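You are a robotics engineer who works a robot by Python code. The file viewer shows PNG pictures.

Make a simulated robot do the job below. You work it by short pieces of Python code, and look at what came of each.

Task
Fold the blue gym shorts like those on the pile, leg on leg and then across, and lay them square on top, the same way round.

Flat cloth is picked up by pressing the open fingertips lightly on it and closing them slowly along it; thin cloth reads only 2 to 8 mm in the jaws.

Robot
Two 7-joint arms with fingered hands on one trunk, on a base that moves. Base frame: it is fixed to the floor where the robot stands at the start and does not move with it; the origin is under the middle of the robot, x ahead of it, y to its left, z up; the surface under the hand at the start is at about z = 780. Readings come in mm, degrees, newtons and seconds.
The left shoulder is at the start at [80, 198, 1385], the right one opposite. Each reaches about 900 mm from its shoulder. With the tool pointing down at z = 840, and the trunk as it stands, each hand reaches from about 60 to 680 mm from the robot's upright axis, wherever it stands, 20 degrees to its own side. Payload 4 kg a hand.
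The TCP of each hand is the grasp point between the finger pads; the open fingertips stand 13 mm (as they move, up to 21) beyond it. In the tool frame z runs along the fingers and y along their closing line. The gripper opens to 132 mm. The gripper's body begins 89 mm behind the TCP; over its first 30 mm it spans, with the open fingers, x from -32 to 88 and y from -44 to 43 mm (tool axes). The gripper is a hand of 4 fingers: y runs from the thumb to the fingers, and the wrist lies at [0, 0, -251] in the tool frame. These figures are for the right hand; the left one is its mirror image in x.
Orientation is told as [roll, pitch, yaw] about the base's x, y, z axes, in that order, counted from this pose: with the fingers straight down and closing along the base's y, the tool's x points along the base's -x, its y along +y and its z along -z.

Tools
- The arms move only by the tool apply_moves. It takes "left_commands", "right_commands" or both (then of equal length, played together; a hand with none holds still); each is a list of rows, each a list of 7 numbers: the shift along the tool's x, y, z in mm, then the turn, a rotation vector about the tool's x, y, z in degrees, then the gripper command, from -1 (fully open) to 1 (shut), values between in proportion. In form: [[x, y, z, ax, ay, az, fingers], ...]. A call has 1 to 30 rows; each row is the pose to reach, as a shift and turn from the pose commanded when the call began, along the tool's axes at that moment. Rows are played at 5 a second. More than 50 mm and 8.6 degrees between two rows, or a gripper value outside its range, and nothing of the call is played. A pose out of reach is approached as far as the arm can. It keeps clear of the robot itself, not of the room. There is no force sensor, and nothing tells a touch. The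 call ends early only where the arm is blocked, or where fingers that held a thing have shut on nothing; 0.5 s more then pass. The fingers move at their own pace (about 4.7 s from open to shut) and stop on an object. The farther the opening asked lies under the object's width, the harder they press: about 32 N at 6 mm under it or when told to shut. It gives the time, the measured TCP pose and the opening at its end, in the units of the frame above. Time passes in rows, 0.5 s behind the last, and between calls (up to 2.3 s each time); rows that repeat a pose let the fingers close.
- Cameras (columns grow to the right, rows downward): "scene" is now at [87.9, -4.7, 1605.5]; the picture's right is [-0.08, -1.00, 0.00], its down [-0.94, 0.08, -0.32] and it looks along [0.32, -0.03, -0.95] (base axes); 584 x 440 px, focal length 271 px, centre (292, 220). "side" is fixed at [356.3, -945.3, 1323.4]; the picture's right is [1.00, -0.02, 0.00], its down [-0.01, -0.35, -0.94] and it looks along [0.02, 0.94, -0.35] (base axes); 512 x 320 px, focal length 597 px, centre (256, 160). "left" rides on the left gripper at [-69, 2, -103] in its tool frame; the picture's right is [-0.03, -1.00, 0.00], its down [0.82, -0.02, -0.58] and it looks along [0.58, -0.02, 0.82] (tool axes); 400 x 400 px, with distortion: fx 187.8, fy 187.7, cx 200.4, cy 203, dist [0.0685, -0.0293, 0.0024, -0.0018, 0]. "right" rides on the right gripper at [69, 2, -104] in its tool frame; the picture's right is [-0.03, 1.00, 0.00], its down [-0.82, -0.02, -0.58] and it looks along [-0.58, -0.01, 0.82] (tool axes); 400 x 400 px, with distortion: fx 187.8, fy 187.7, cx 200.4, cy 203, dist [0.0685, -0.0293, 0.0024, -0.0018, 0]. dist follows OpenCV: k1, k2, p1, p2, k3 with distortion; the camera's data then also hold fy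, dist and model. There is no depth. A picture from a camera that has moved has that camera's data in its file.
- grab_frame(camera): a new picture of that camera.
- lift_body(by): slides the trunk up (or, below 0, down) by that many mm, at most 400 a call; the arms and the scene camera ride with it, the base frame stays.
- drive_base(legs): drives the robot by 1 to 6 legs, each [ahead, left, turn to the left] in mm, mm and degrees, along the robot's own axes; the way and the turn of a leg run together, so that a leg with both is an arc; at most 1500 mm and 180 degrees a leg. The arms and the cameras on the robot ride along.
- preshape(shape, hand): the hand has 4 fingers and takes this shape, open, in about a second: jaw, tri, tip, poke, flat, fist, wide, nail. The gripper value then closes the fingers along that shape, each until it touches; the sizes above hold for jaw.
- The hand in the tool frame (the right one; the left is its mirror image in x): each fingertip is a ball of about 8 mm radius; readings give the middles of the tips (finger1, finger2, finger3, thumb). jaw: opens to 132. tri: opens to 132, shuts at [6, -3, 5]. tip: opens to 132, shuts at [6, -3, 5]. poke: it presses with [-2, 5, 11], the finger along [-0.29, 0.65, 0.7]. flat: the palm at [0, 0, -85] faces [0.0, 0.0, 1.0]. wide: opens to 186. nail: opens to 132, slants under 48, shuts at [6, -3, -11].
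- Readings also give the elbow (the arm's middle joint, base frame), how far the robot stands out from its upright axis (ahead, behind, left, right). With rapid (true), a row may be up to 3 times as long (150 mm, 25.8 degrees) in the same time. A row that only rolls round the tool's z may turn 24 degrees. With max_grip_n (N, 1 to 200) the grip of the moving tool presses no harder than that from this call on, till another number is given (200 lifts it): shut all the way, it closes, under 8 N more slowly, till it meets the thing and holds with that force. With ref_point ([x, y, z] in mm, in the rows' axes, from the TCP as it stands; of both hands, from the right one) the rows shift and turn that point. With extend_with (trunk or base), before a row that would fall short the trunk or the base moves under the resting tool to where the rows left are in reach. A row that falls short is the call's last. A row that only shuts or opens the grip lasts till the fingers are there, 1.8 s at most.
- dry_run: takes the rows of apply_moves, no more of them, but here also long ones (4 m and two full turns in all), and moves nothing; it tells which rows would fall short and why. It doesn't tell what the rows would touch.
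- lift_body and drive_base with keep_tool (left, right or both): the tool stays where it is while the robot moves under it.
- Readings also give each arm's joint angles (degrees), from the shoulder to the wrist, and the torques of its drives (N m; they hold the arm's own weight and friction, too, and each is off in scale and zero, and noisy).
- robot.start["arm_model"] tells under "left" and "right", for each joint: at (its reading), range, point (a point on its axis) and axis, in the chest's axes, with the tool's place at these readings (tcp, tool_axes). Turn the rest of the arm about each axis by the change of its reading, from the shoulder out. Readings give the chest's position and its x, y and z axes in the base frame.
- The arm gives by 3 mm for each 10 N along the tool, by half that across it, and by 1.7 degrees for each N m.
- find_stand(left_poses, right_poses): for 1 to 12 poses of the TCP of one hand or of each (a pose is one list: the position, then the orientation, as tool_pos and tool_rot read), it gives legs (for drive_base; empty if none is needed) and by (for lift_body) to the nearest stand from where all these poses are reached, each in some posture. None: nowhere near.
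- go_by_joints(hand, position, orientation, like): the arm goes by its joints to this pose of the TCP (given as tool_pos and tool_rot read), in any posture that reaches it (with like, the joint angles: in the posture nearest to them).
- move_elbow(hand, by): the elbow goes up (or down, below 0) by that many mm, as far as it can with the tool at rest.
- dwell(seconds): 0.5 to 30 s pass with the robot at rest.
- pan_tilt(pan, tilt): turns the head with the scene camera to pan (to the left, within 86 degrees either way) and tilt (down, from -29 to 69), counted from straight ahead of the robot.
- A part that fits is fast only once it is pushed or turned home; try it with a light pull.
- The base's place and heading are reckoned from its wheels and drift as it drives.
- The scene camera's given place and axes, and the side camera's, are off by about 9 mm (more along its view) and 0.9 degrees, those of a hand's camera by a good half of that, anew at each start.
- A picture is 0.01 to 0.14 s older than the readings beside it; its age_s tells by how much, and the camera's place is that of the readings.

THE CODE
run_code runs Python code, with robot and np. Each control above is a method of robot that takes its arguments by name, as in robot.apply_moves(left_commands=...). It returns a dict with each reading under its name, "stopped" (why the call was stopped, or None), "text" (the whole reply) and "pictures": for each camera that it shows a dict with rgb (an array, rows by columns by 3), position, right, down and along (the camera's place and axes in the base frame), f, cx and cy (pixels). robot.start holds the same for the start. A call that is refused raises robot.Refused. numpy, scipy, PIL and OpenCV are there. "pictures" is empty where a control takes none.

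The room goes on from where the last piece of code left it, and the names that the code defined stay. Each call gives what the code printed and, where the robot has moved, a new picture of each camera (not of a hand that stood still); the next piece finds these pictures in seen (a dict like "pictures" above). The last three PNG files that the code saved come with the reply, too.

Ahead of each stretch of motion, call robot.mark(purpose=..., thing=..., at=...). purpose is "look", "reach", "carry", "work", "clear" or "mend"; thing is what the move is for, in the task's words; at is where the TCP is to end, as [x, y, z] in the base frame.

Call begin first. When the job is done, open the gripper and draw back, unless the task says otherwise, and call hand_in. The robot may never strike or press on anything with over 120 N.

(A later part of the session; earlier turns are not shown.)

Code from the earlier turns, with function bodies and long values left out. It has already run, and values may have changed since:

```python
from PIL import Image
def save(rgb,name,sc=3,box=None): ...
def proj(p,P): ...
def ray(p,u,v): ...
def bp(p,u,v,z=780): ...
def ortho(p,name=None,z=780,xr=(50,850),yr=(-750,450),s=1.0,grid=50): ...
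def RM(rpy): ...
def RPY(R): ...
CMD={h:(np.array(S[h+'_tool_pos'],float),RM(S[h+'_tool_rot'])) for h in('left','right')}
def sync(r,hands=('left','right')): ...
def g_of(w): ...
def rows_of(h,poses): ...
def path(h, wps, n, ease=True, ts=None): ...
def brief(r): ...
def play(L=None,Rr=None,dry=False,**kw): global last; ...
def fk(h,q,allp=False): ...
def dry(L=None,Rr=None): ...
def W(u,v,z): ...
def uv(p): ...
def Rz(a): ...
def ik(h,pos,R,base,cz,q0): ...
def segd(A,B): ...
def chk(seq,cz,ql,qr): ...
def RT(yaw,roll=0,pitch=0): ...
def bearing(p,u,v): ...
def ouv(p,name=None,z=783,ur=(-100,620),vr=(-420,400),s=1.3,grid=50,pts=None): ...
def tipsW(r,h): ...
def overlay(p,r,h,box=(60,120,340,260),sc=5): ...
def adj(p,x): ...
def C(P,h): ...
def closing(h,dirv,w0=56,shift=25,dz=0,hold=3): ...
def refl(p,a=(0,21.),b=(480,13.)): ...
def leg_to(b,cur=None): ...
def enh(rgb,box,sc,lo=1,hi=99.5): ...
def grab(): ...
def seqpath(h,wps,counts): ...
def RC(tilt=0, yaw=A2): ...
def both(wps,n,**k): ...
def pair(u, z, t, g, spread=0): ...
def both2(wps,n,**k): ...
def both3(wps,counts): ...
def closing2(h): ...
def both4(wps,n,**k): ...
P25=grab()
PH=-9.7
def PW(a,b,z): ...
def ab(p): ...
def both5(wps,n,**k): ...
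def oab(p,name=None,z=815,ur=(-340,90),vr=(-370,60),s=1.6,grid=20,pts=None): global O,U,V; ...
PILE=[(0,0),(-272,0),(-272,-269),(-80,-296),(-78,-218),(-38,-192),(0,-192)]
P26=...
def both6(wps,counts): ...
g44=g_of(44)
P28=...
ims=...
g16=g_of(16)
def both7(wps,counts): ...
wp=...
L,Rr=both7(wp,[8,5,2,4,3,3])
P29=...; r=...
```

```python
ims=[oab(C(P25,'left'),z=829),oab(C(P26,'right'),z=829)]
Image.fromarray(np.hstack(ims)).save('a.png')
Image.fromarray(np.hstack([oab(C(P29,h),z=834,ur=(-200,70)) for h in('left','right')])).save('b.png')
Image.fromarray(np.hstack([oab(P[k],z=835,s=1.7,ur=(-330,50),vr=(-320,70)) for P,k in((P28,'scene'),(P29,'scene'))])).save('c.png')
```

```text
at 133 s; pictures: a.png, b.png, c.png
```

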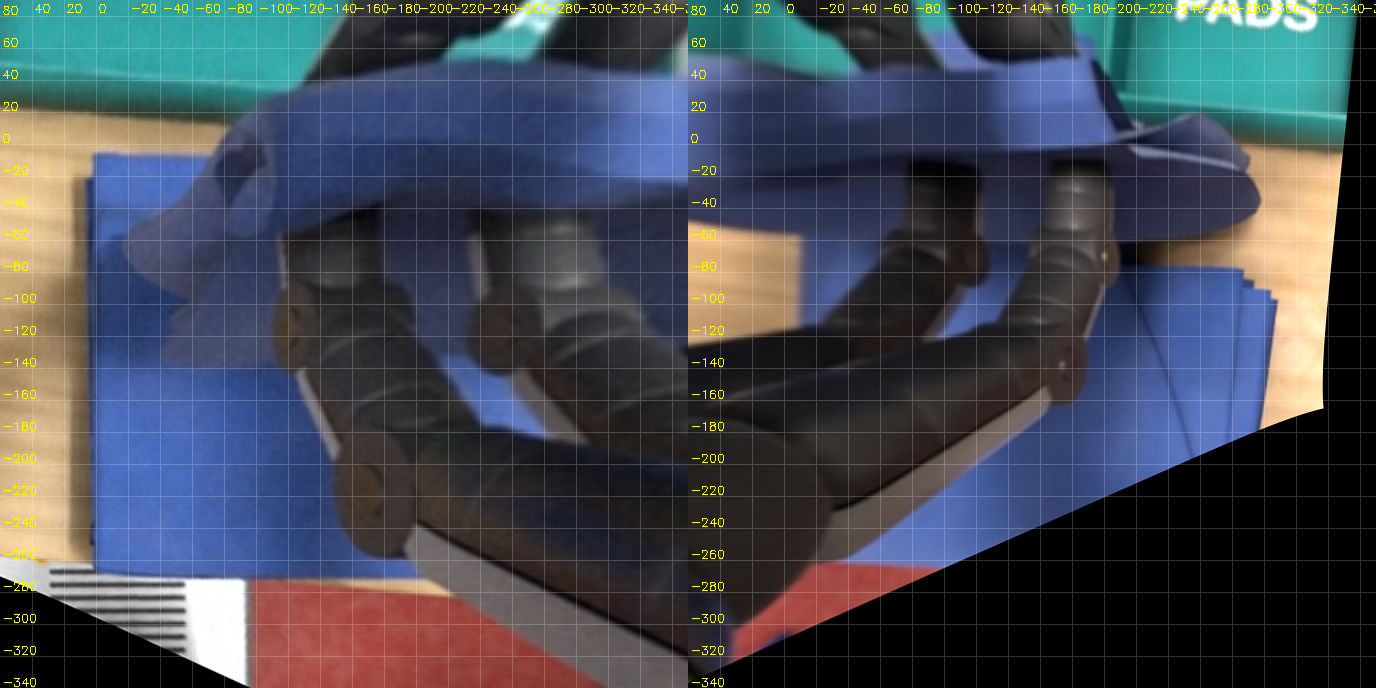

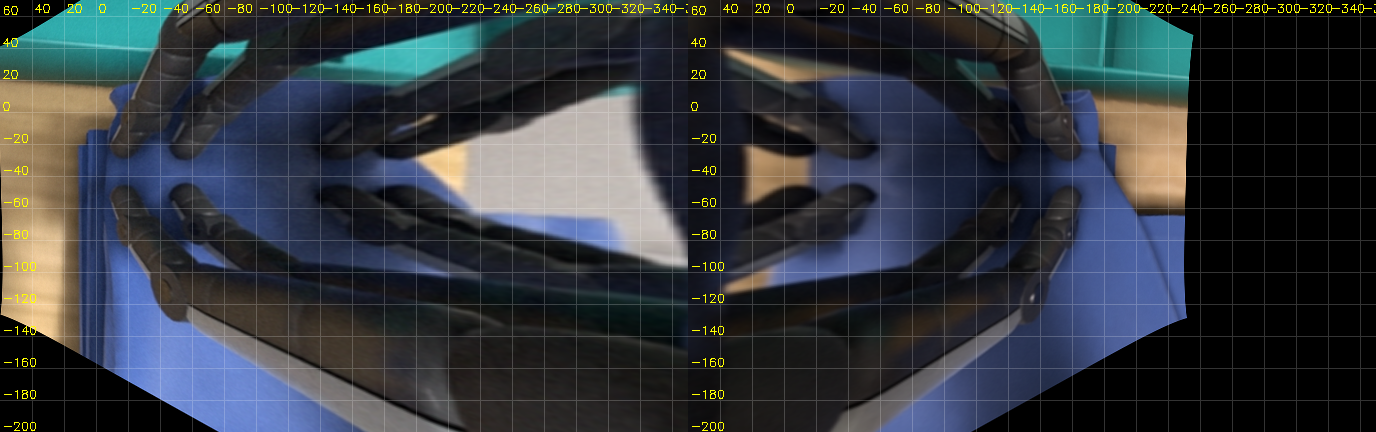

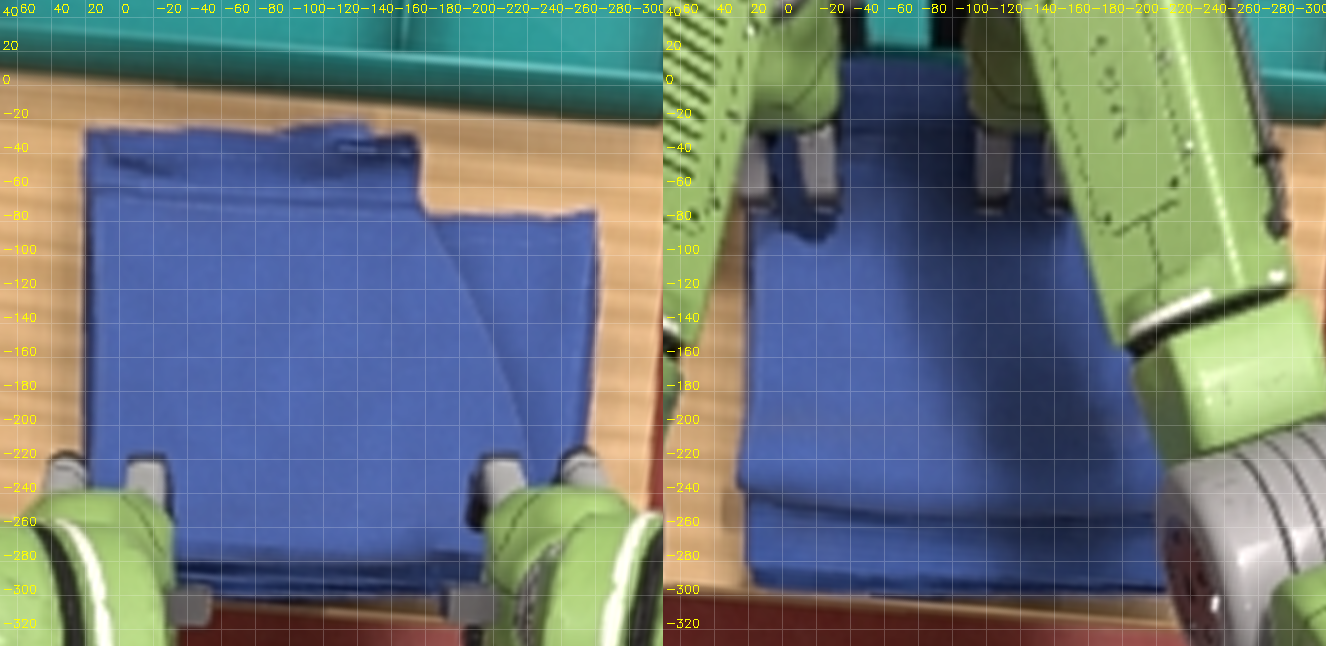

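```python
wp=[(-35,-30,-162,858,0,g16),(-60,-31,-170,895,0,g16),(-190,-36,-212,900,0,g16)]
L,Rr=both7(wp,[3,4,9])
r=dry(L,Rr)
if 'every row is in reach' in r['text']:
    robot.mark(purpose='mend',thing='draw the folded shorts back square on the pile',at=list(PW(-225,-212,846).round()))
    r=play(L,Rr)
    P30=grab()
    PILE=[(-7,1),(-268,1),(-268,-266),(-78,-288),(-77,-215),(-45,-188),(-9,-188)]
    Image.fromarray(np.hstack([oab(C(P30,h),z=838,pts=PILE) for h in('left','right')])).save('a.png')
    oab(P30['scene'],'b.png',z=838,s=2.2)
    Image.fromarray(np.hstack([enh(P30[h]['rgb'],(0,40,400,340),1.8) for h in('left','right')])).save('c.png')
```

```text
every row is in reach
t 136.4 stopped None
left [131.3, -481.2, 900.5] [0.0, -0.1, 80.1] w 16.9 elbow [-108.0, -308.0, 1070.0] q [-26.3, -34.4, 57.7, 89.0, 120.4, 147.2, -33.5]
   tips [[-18.0, 16.5, 5.1], [18.4, 16.4, 6.1], [18.0, -15.6, 5.0], [-18.0, -16.3, 5.4]] tq [-0.27, 4.73, 8.76, 6.26, -0.21, -0.03, -0.12]
right [100.9, -654.6, 900.6] [-0.3, 0.0, 80.4] w 15.6 elbow [-192.0, -696.0, 1066.0] q [-17.9, -37.0, 55.2, 94.8, 119.7, 148.1, -42.5]
   tips [[18.3, 15.2, 4.7], [-18.4, 15.5, 5.5], [-17.4, -15.7, 5.1], [19.3, -15.5, 6.1]] tq [-0.89, 3.1, 10.72, 6.46, -0.15, 0.15, -0.07]
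base [-225.1, -488.6, -9.6] chest [-224.2, -486.4, 1348.1]
at 136 s; pictures: scene, right, left, side, a.png, b.png, c.png
```

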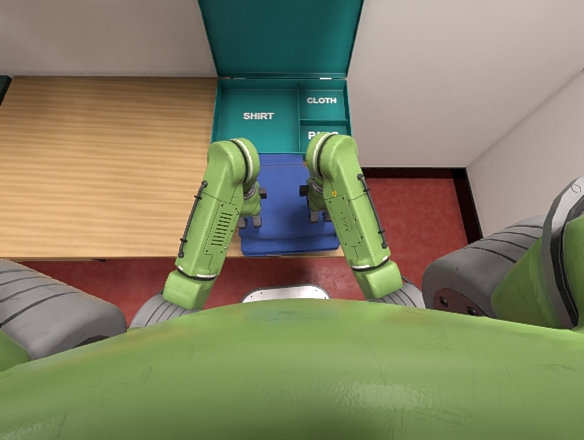

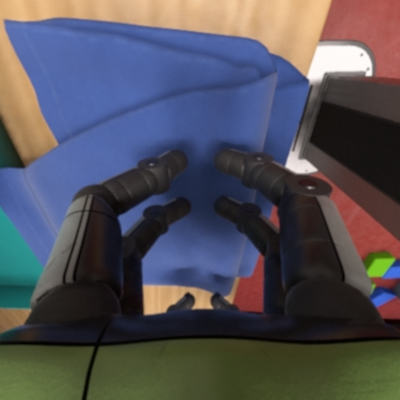

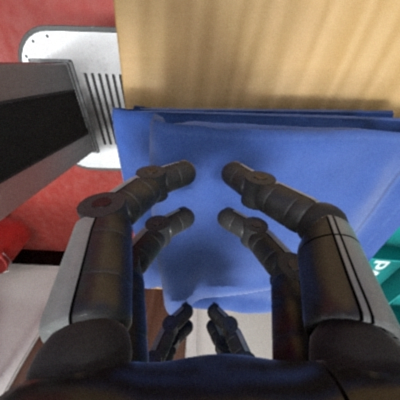

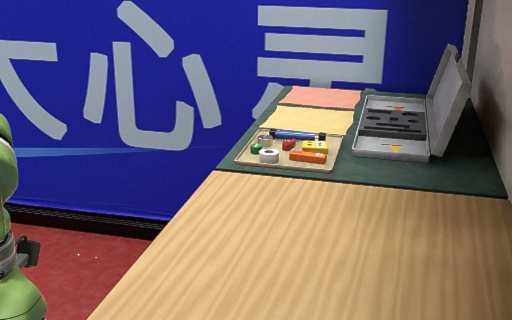

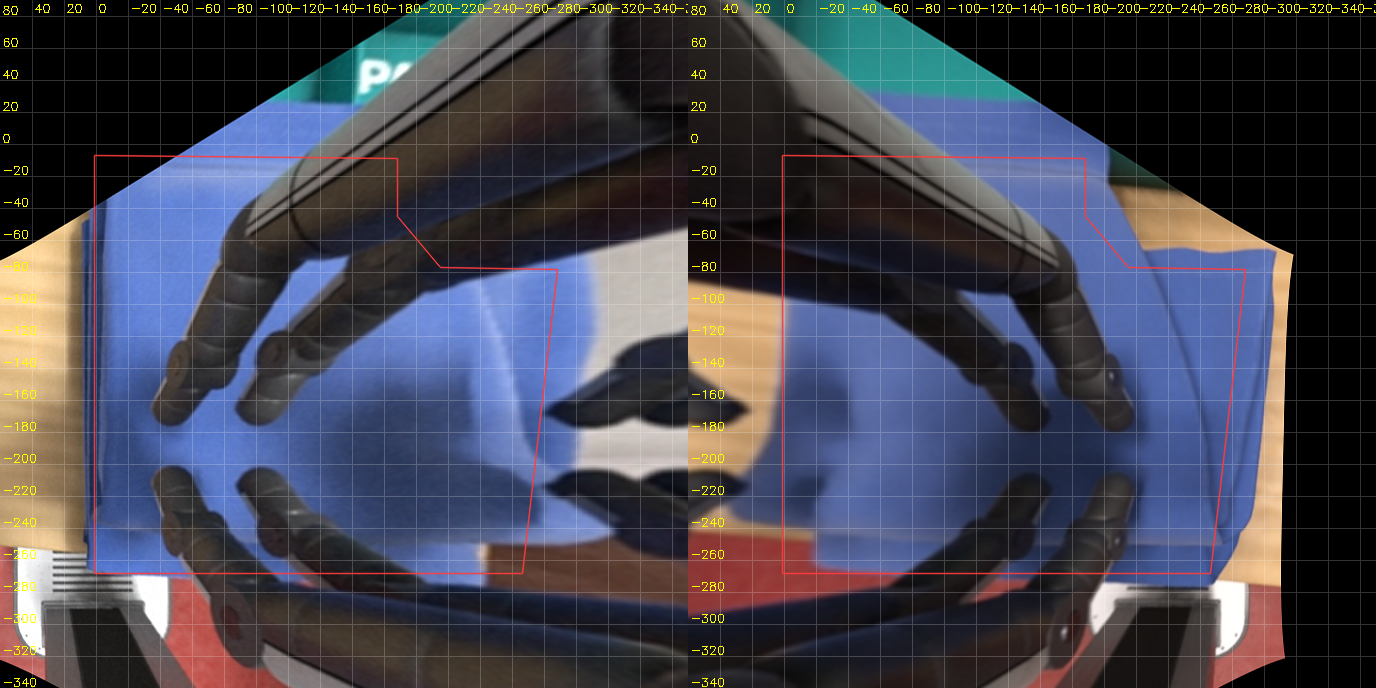

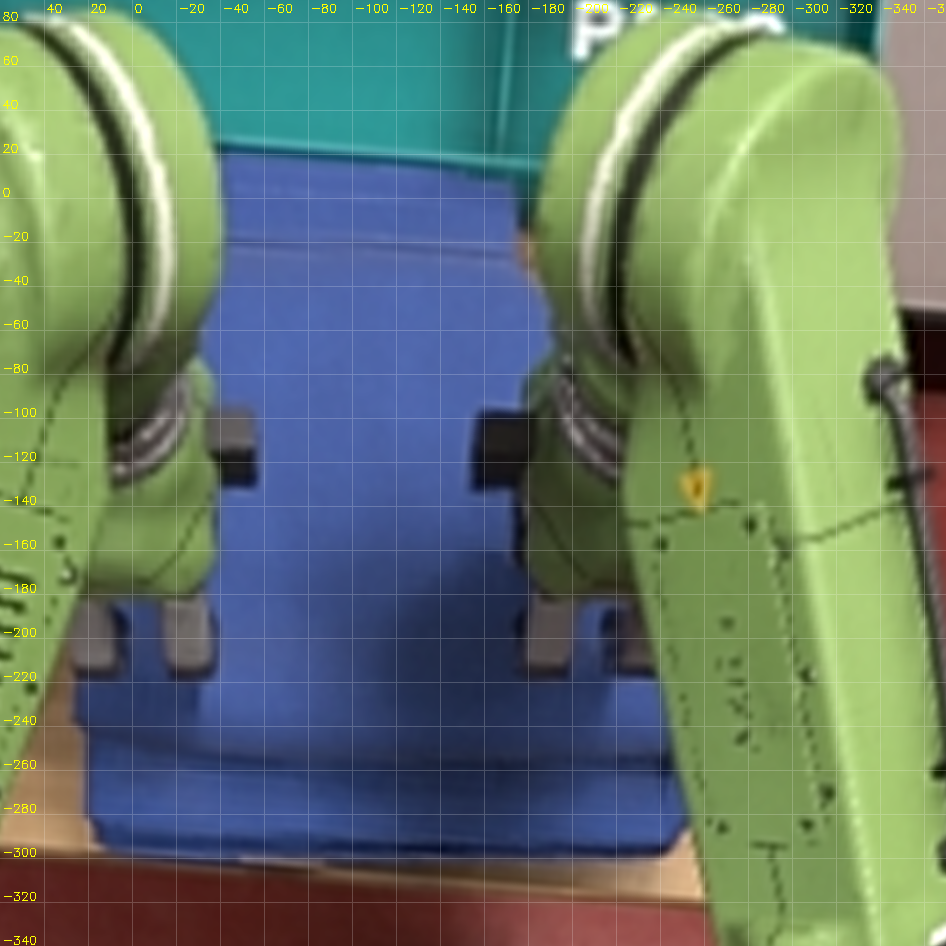

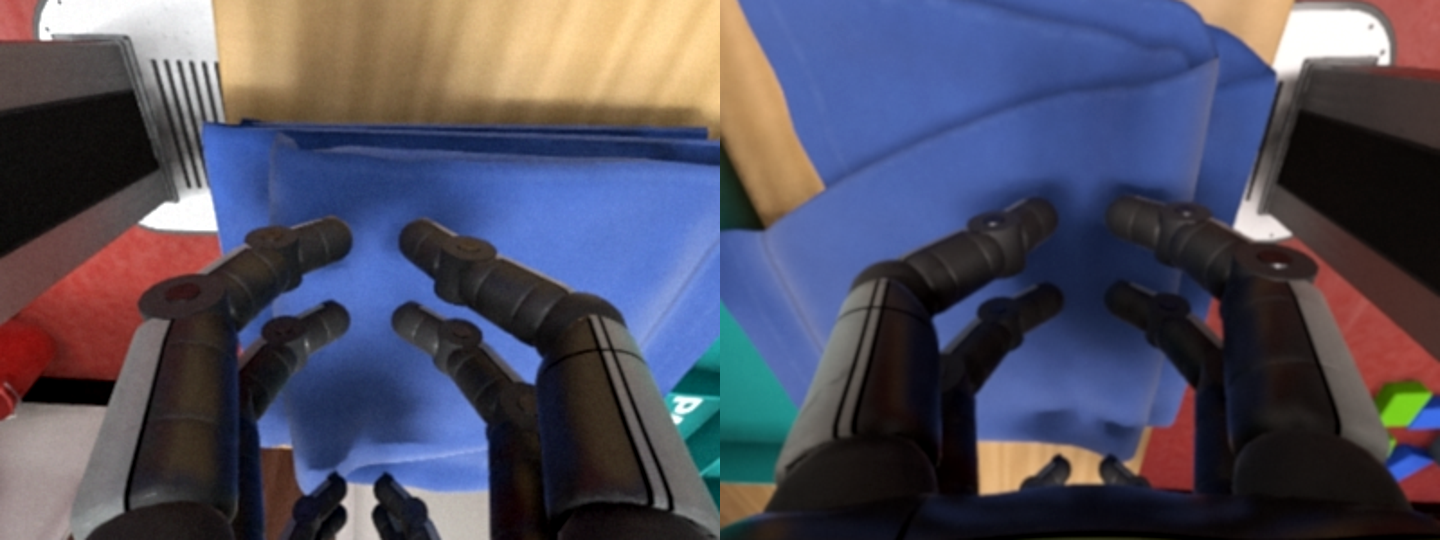

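```python
L=seqpath('left',[(PW(-187,-36,862),RC(0,PH),g16),(PW(-187,-36,846),RC(0,PH),g16),(PW(-223,-36,846),RC(0,PH+3),g16)],[4,4,8])
Rr=seqpath('right',[(PW(-195,-212,862),RC(0,PH),g16),(PW(-195,-212,846),RC(0,PH),g16),(PW(-222,-212,846),RC(0,PH+3),g16)],[4,4,8])
r=dry(L,Rr)
if 'every row is in reach' in r['text']:
    r=play(L,Rr)
    for h in('left','right'): print(h,np.array(r[h+'_tool_pos'])-CMD[h][0],tipsW(r,h)[:,2])
    P31=grab()
    Image.fromarray(np.hstack([oab(C(P31,h),z=836,pts=PILE) for h in('left','right')])).save('a.png')
    oab(P31['scene'],'b.png',z=838,s=2.2)
    Image.fromarray(np.hstack([enh(P31[h]['rgb'],(0,40,400,340),1.8) for h in('left','right')])).save('c.png')
```

```text
every row is in reach
t 140.1 stopped None
left [102.5, -476.3, 849.5] [-0.3, 0.3, 83.3] w 16.1 elbow [-136.0, -286.0, 1050.0] q [-29.0, -34.3, 44.0, 96.6, 130.2, 134.3, -17.9]
   tips [[-18.5, 15.0, 4.9], [18.4, 16.4, 6.1], [18.0, -15.6, 5.0], [-18.0, -16.3, 5.4]] tq [-1.12, -0.63, 4.32, 3.34, 0.78, 1.2, -0.12]
right [73.9, -649.7, 850.0] [-0.5, -0.1, 83.3] w 15.6 elbow [-227.0, -703.0, 1050.0] q [-19.8, -36.9, 42.1, 101.2, 130.0, 134.4, -33.1]
   tips [[17.9, 17.1, 5.7], [-17.7, 15.0, 5.6], [-17.9, -14.7, 5.2], [17.6, -15.2, 5.3]] tq [-0.83, -2.31, 4.18, 3.05, 0.25, 1.17, -0.1]
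base [-225.1, -488.6, -9.6] chest [-222.9, -486.4, 1348.1]
left [ 2.37749127 -1.38780676  3.5       ] [844.42473062 843.41064034 844.67606434 844.09124573]
right [ 2.44591861 -1.13550682  4.        ] [844.11976081 844.30021624 844.95972717 844.80213524]
at 140 s; pictures: scene, right, left, side, a.png, b.png, c.png
```

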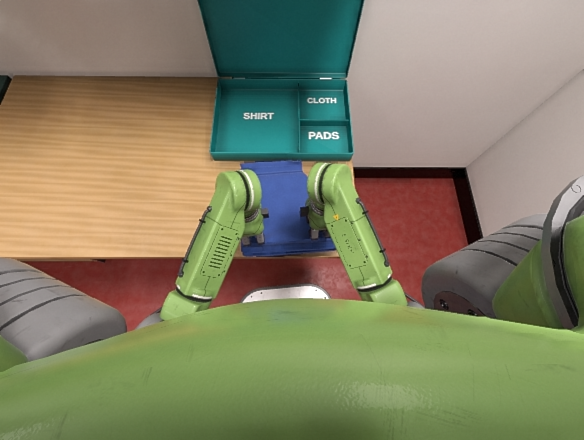

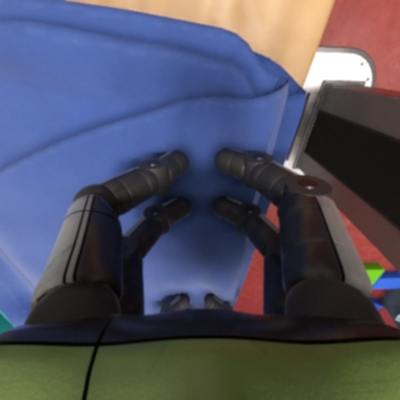

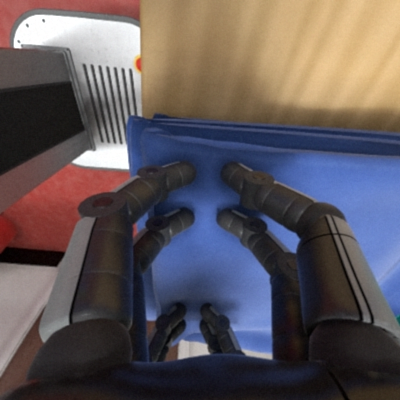

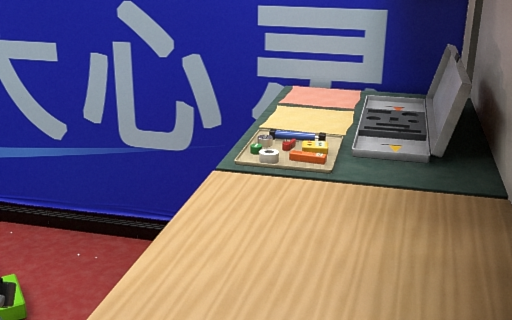

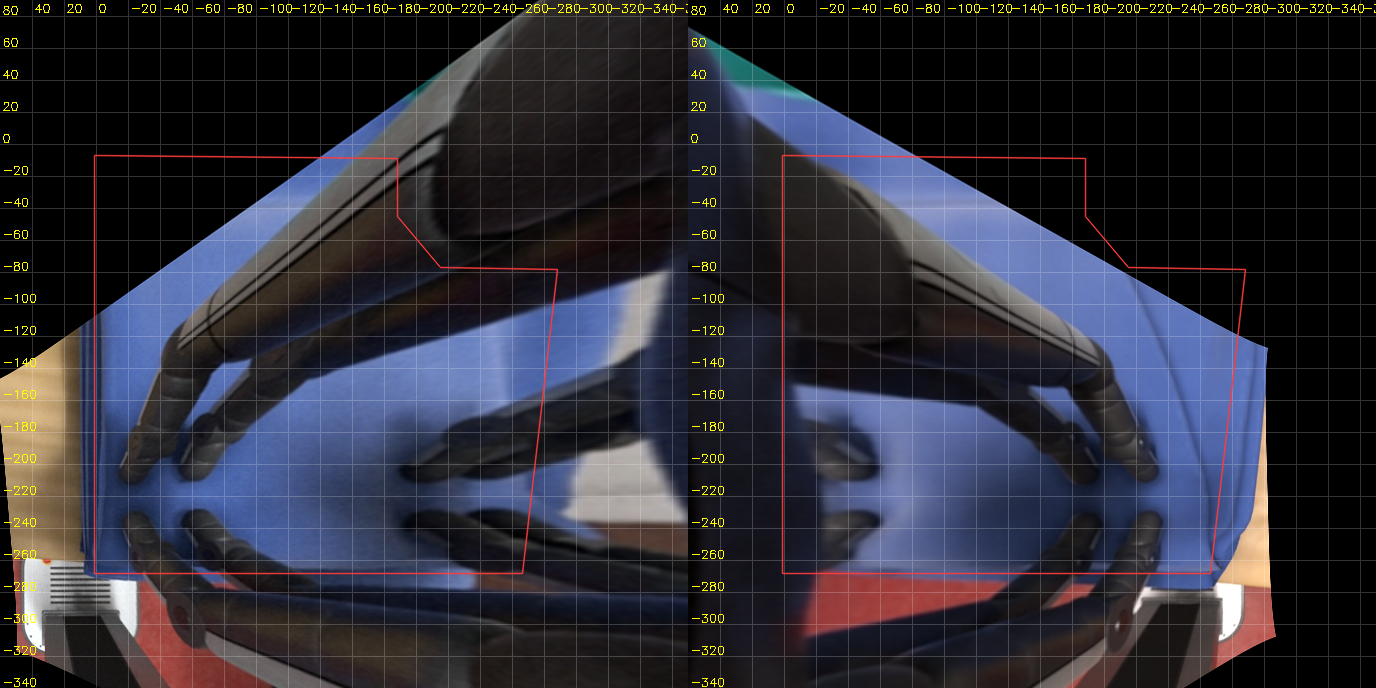

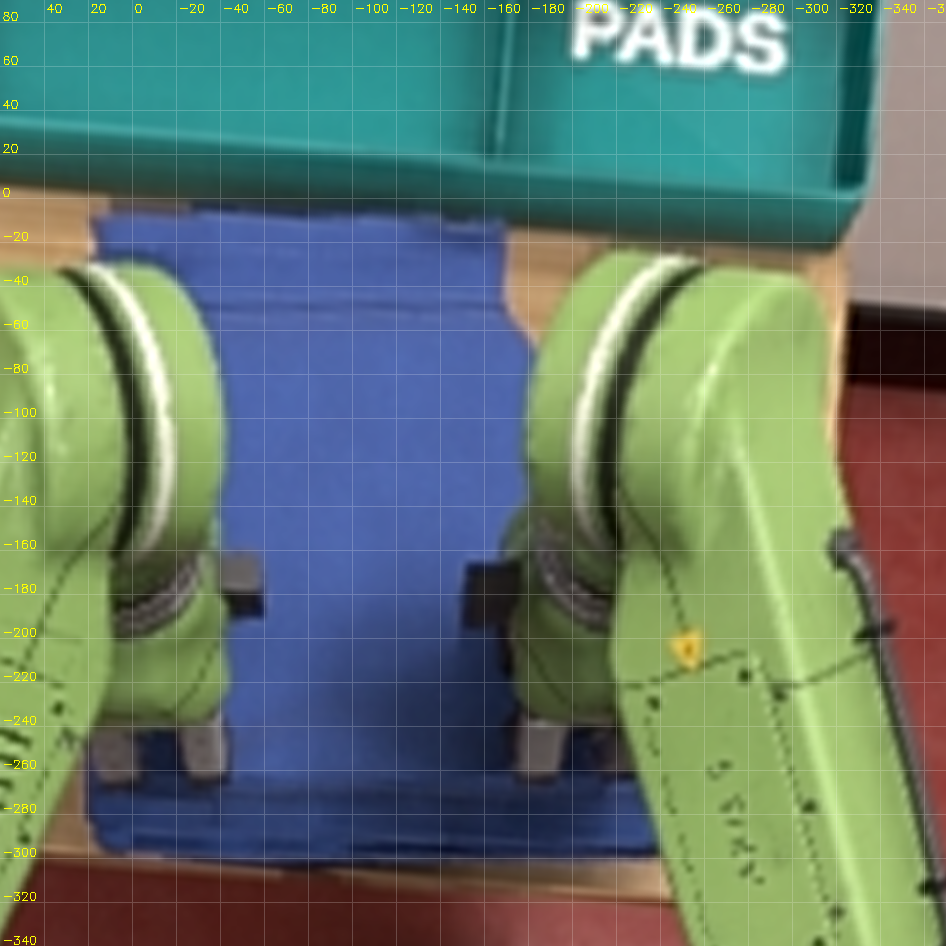

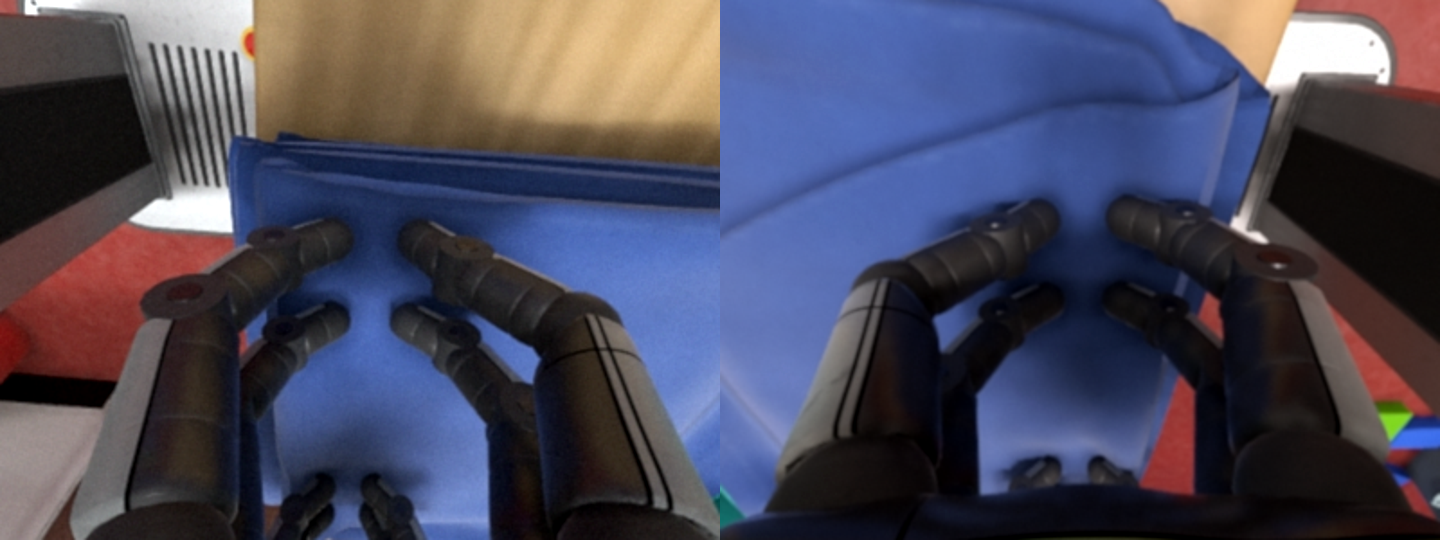

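```python
L=seqpath('left',[(PW(-232,-36,846),RC(0,PH+3),g16),(PW(-232,-36,862),RC(0,PH+3),g16),(PW(-232,-25,905),RC(2,PH+2),g_of(36)),(PW(-232,75,1000),RC(8,PH),g_of(110))],[3,3,4,14])
Rr=seqpath('right',[(PW(-231,-212,846),RC(0,PH+3),g16),(PW(-231,-212,862),RC(0,PH+3),g16),(PW(-231,-220,905),RC(2,PH+2),g_of(36)),(PW(-215,-300,1000),RC(8,PH),g_of(110))],[3,3,4,14])
L+= [(L[-1][0],L[-1][1],-1)];Rr+=[(Rr[-1][0],Rr[-1][1],-1)]
r=dry(L,Rr)
if 'every row is in reach' in r['text']:
    play(L[:3],Rr[:3])
    robot.mark(purpose='clear',thing='folded shorts on the pile',at=list(Rr[-1][0].round()))
    r=play(L[3:],Rr[3:])
    P32=grab()
    Image.fromarray(np.hstack([oab(C(P32,h),z=838,pts=PILE) for h in('left','right')])).save('a.png')
    Image.fromarray(np.hstack([oab(P[k],z=z,s=1.7,ur=(-330,50),vr=(-320,70)) for P,k,z in((P26,'scene',829),(P32,'scene',838))])).save('b.png')
    Image.fromarray(np.hstack([enh(P32[h]['rgb'],(0,40,400,340),1.8) for h in('left','right')])).save('c.png')
```

```text
every row is in reach
t 143.3 stopped None
left [94.2, -475.1, 849.9] [-0.2, 0.2, 83.3] w 16.9 elbow [-141.0, -281.0, 1051.0] q [-29.9, -35.7, 44.0, 98.0, 130.1, 134.3, -17.0]
   tips [[-18.3, 17.5, 5.4], [18.4, 16.4, 6.1], [17.8, -17.6, 5.5], [-17.8, -17.0, 5.9]] tq [-1.0, -1.63, 3.73, 3.71, 0.86, 1.07, -0.09]
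right [65.8, -647.8, 849.9] [-0.5, -0.1, 83.3] w 16.1 elbow [-235.0, -705.0, 1051.0] q [-20.6, -38.2, 41.7, 102.8, 130.3, 134.0, -32.0]
   tips [[18.5, 15.6, 4.9], [-17.5, 16.3, 5.5], [-18.0, -16.2, 4.5], [18.5, -15.8, 5.4]] tq [-0.9, -3.33, 3.27, 2.62, 0.38, 1.25, -0.08]
base [-225.1, -488.6, -9.6] chest [-222.5, -486.6, 1348.1]
t 148.5 stopped None
left [108.8, -364.6, 1000.4] [-7.9, 0.0, 80.3] w 131.6 elbow [-193.0, -282.0, 1120.0] q [-6.4, -65.3, 76.5, 110.4, 116.8, 150.5, -56.4]
   tips [[-18.3, 73.8, 5.4], [18.8, 73.5, 5.4], [17.3, -73.8, 6.4], [-18.4, -73.5, 4.9]] tq [-0.73, -0.17, 7.31, 6.34, -0.13, -0.2, -0.08]
right [61.8, -737.3, 1000.2] [-8.2, 0.0, 80.6] w 131.8 elbow [-245.1, -682.0, 1114.0] q [0.6, -60.7, 75.9, 107.7, 115.7, 153.1, -65.2]
   tips [[17.8, 73.5, 6.8], [-18.4, 74.0, 4.8], [-17.8, -73.8, 5.8], [17.4, -74.4, 5.0]] tq [-0.76, -0.13, 9.76, 6.49, -0.09, 0.03, 0.01]
base [-225.1, -488.6, -9.6] chest [-223.8, -486.3, 1348.1]
at 149 s; pictures: scene, right, left, side, a.png, b.png, c.png
```

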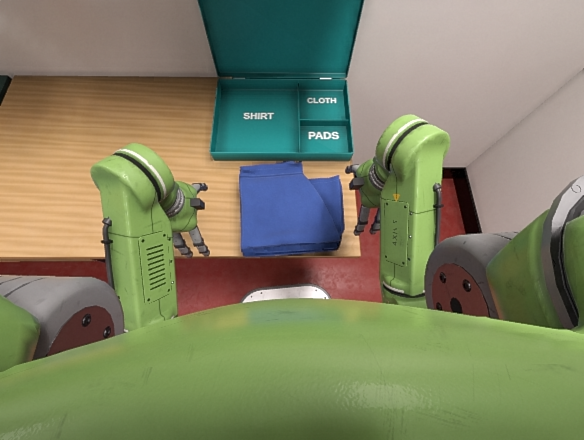

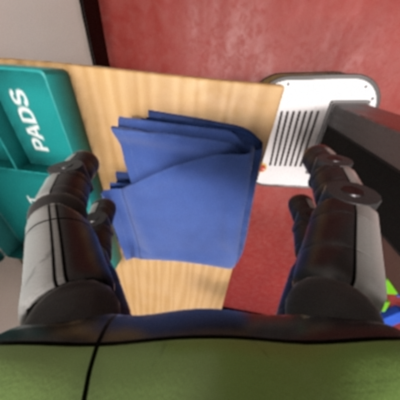

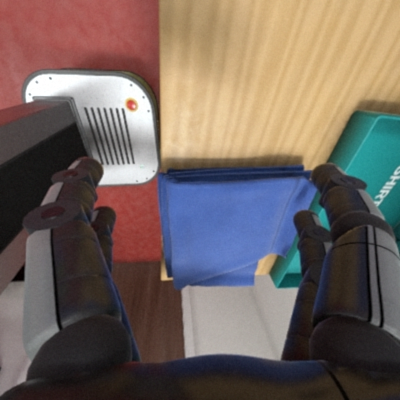

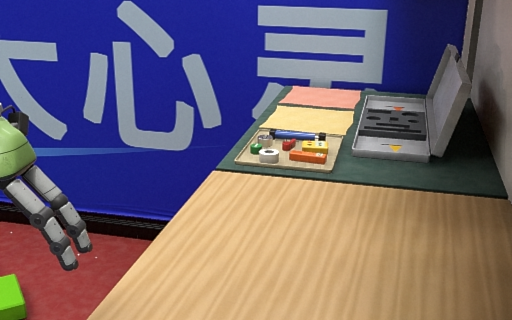

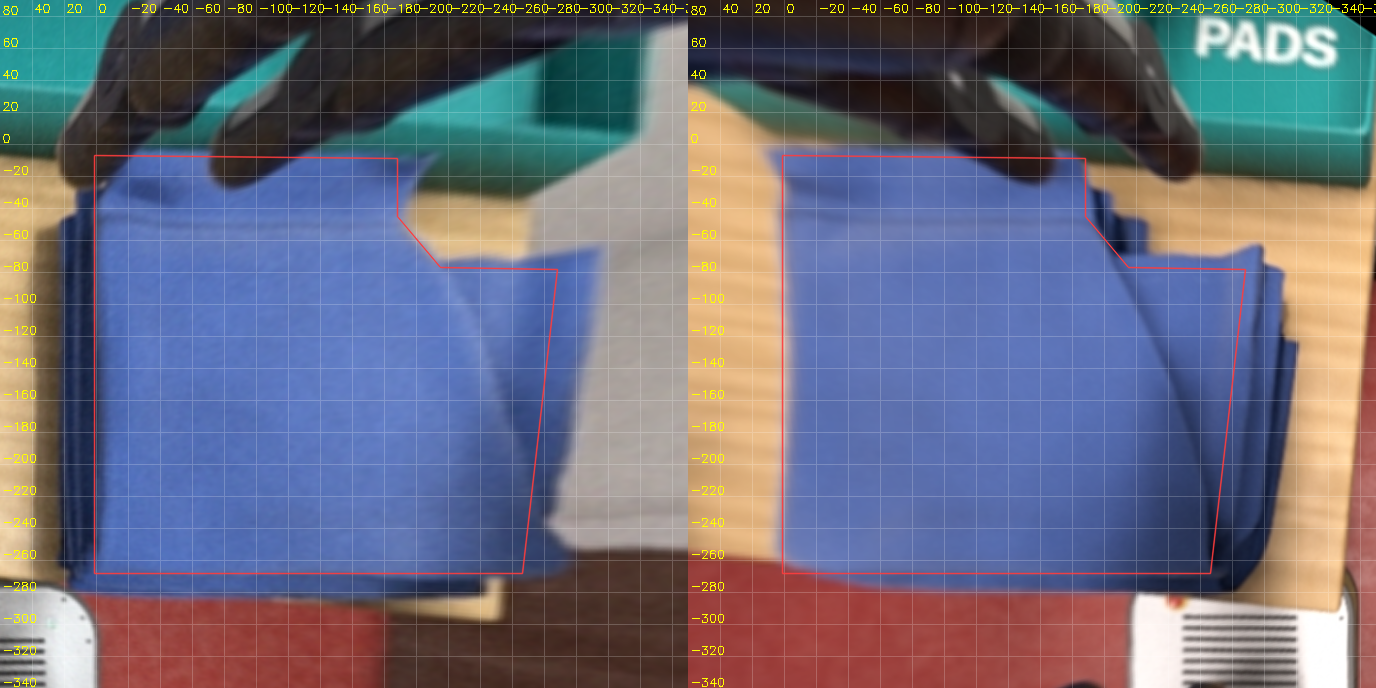

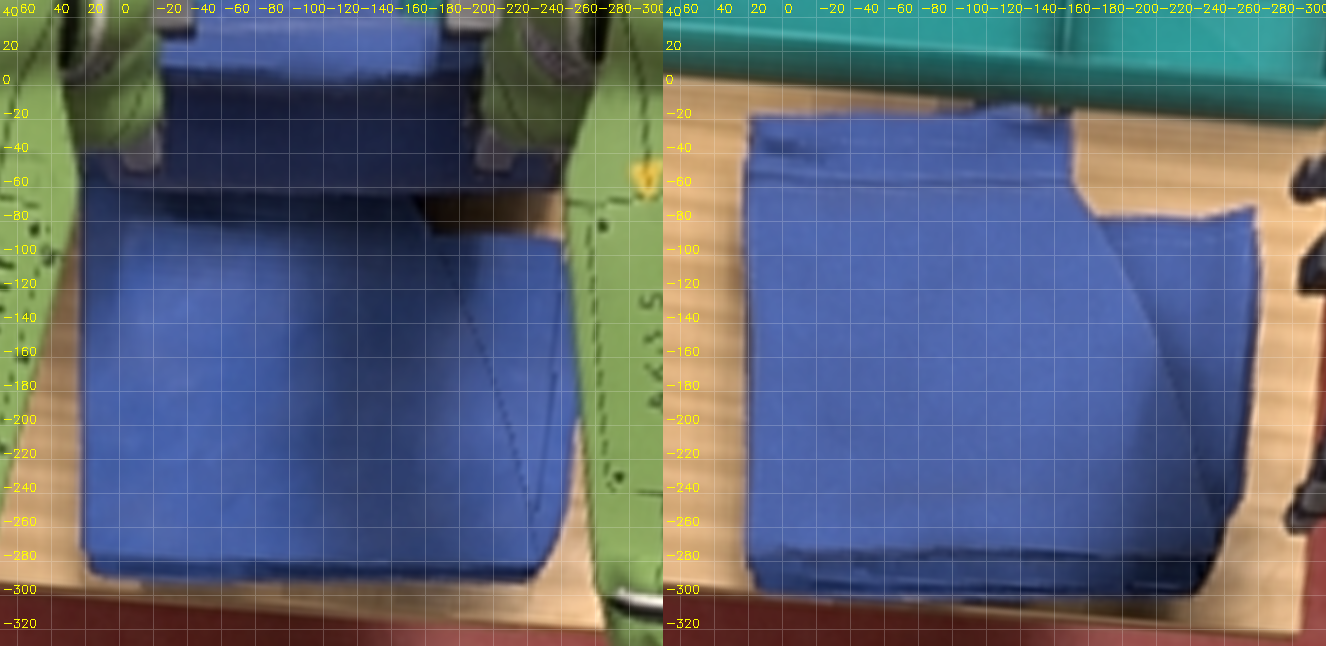

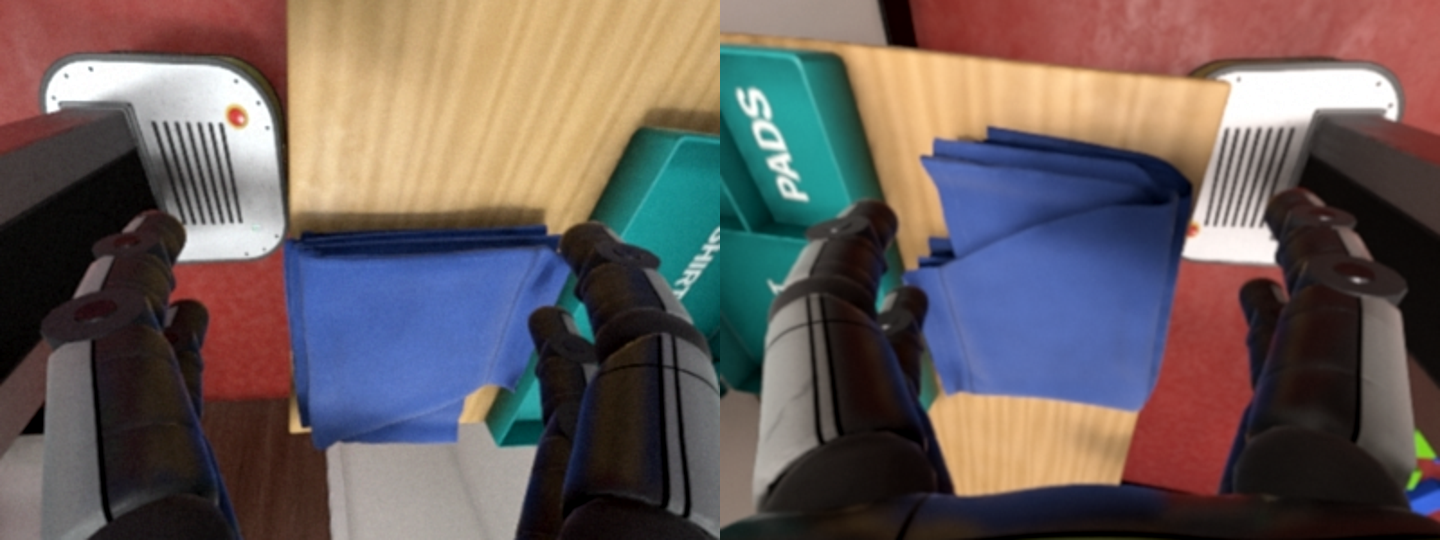

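Request:
hand_in()

```text
Handed in.
```

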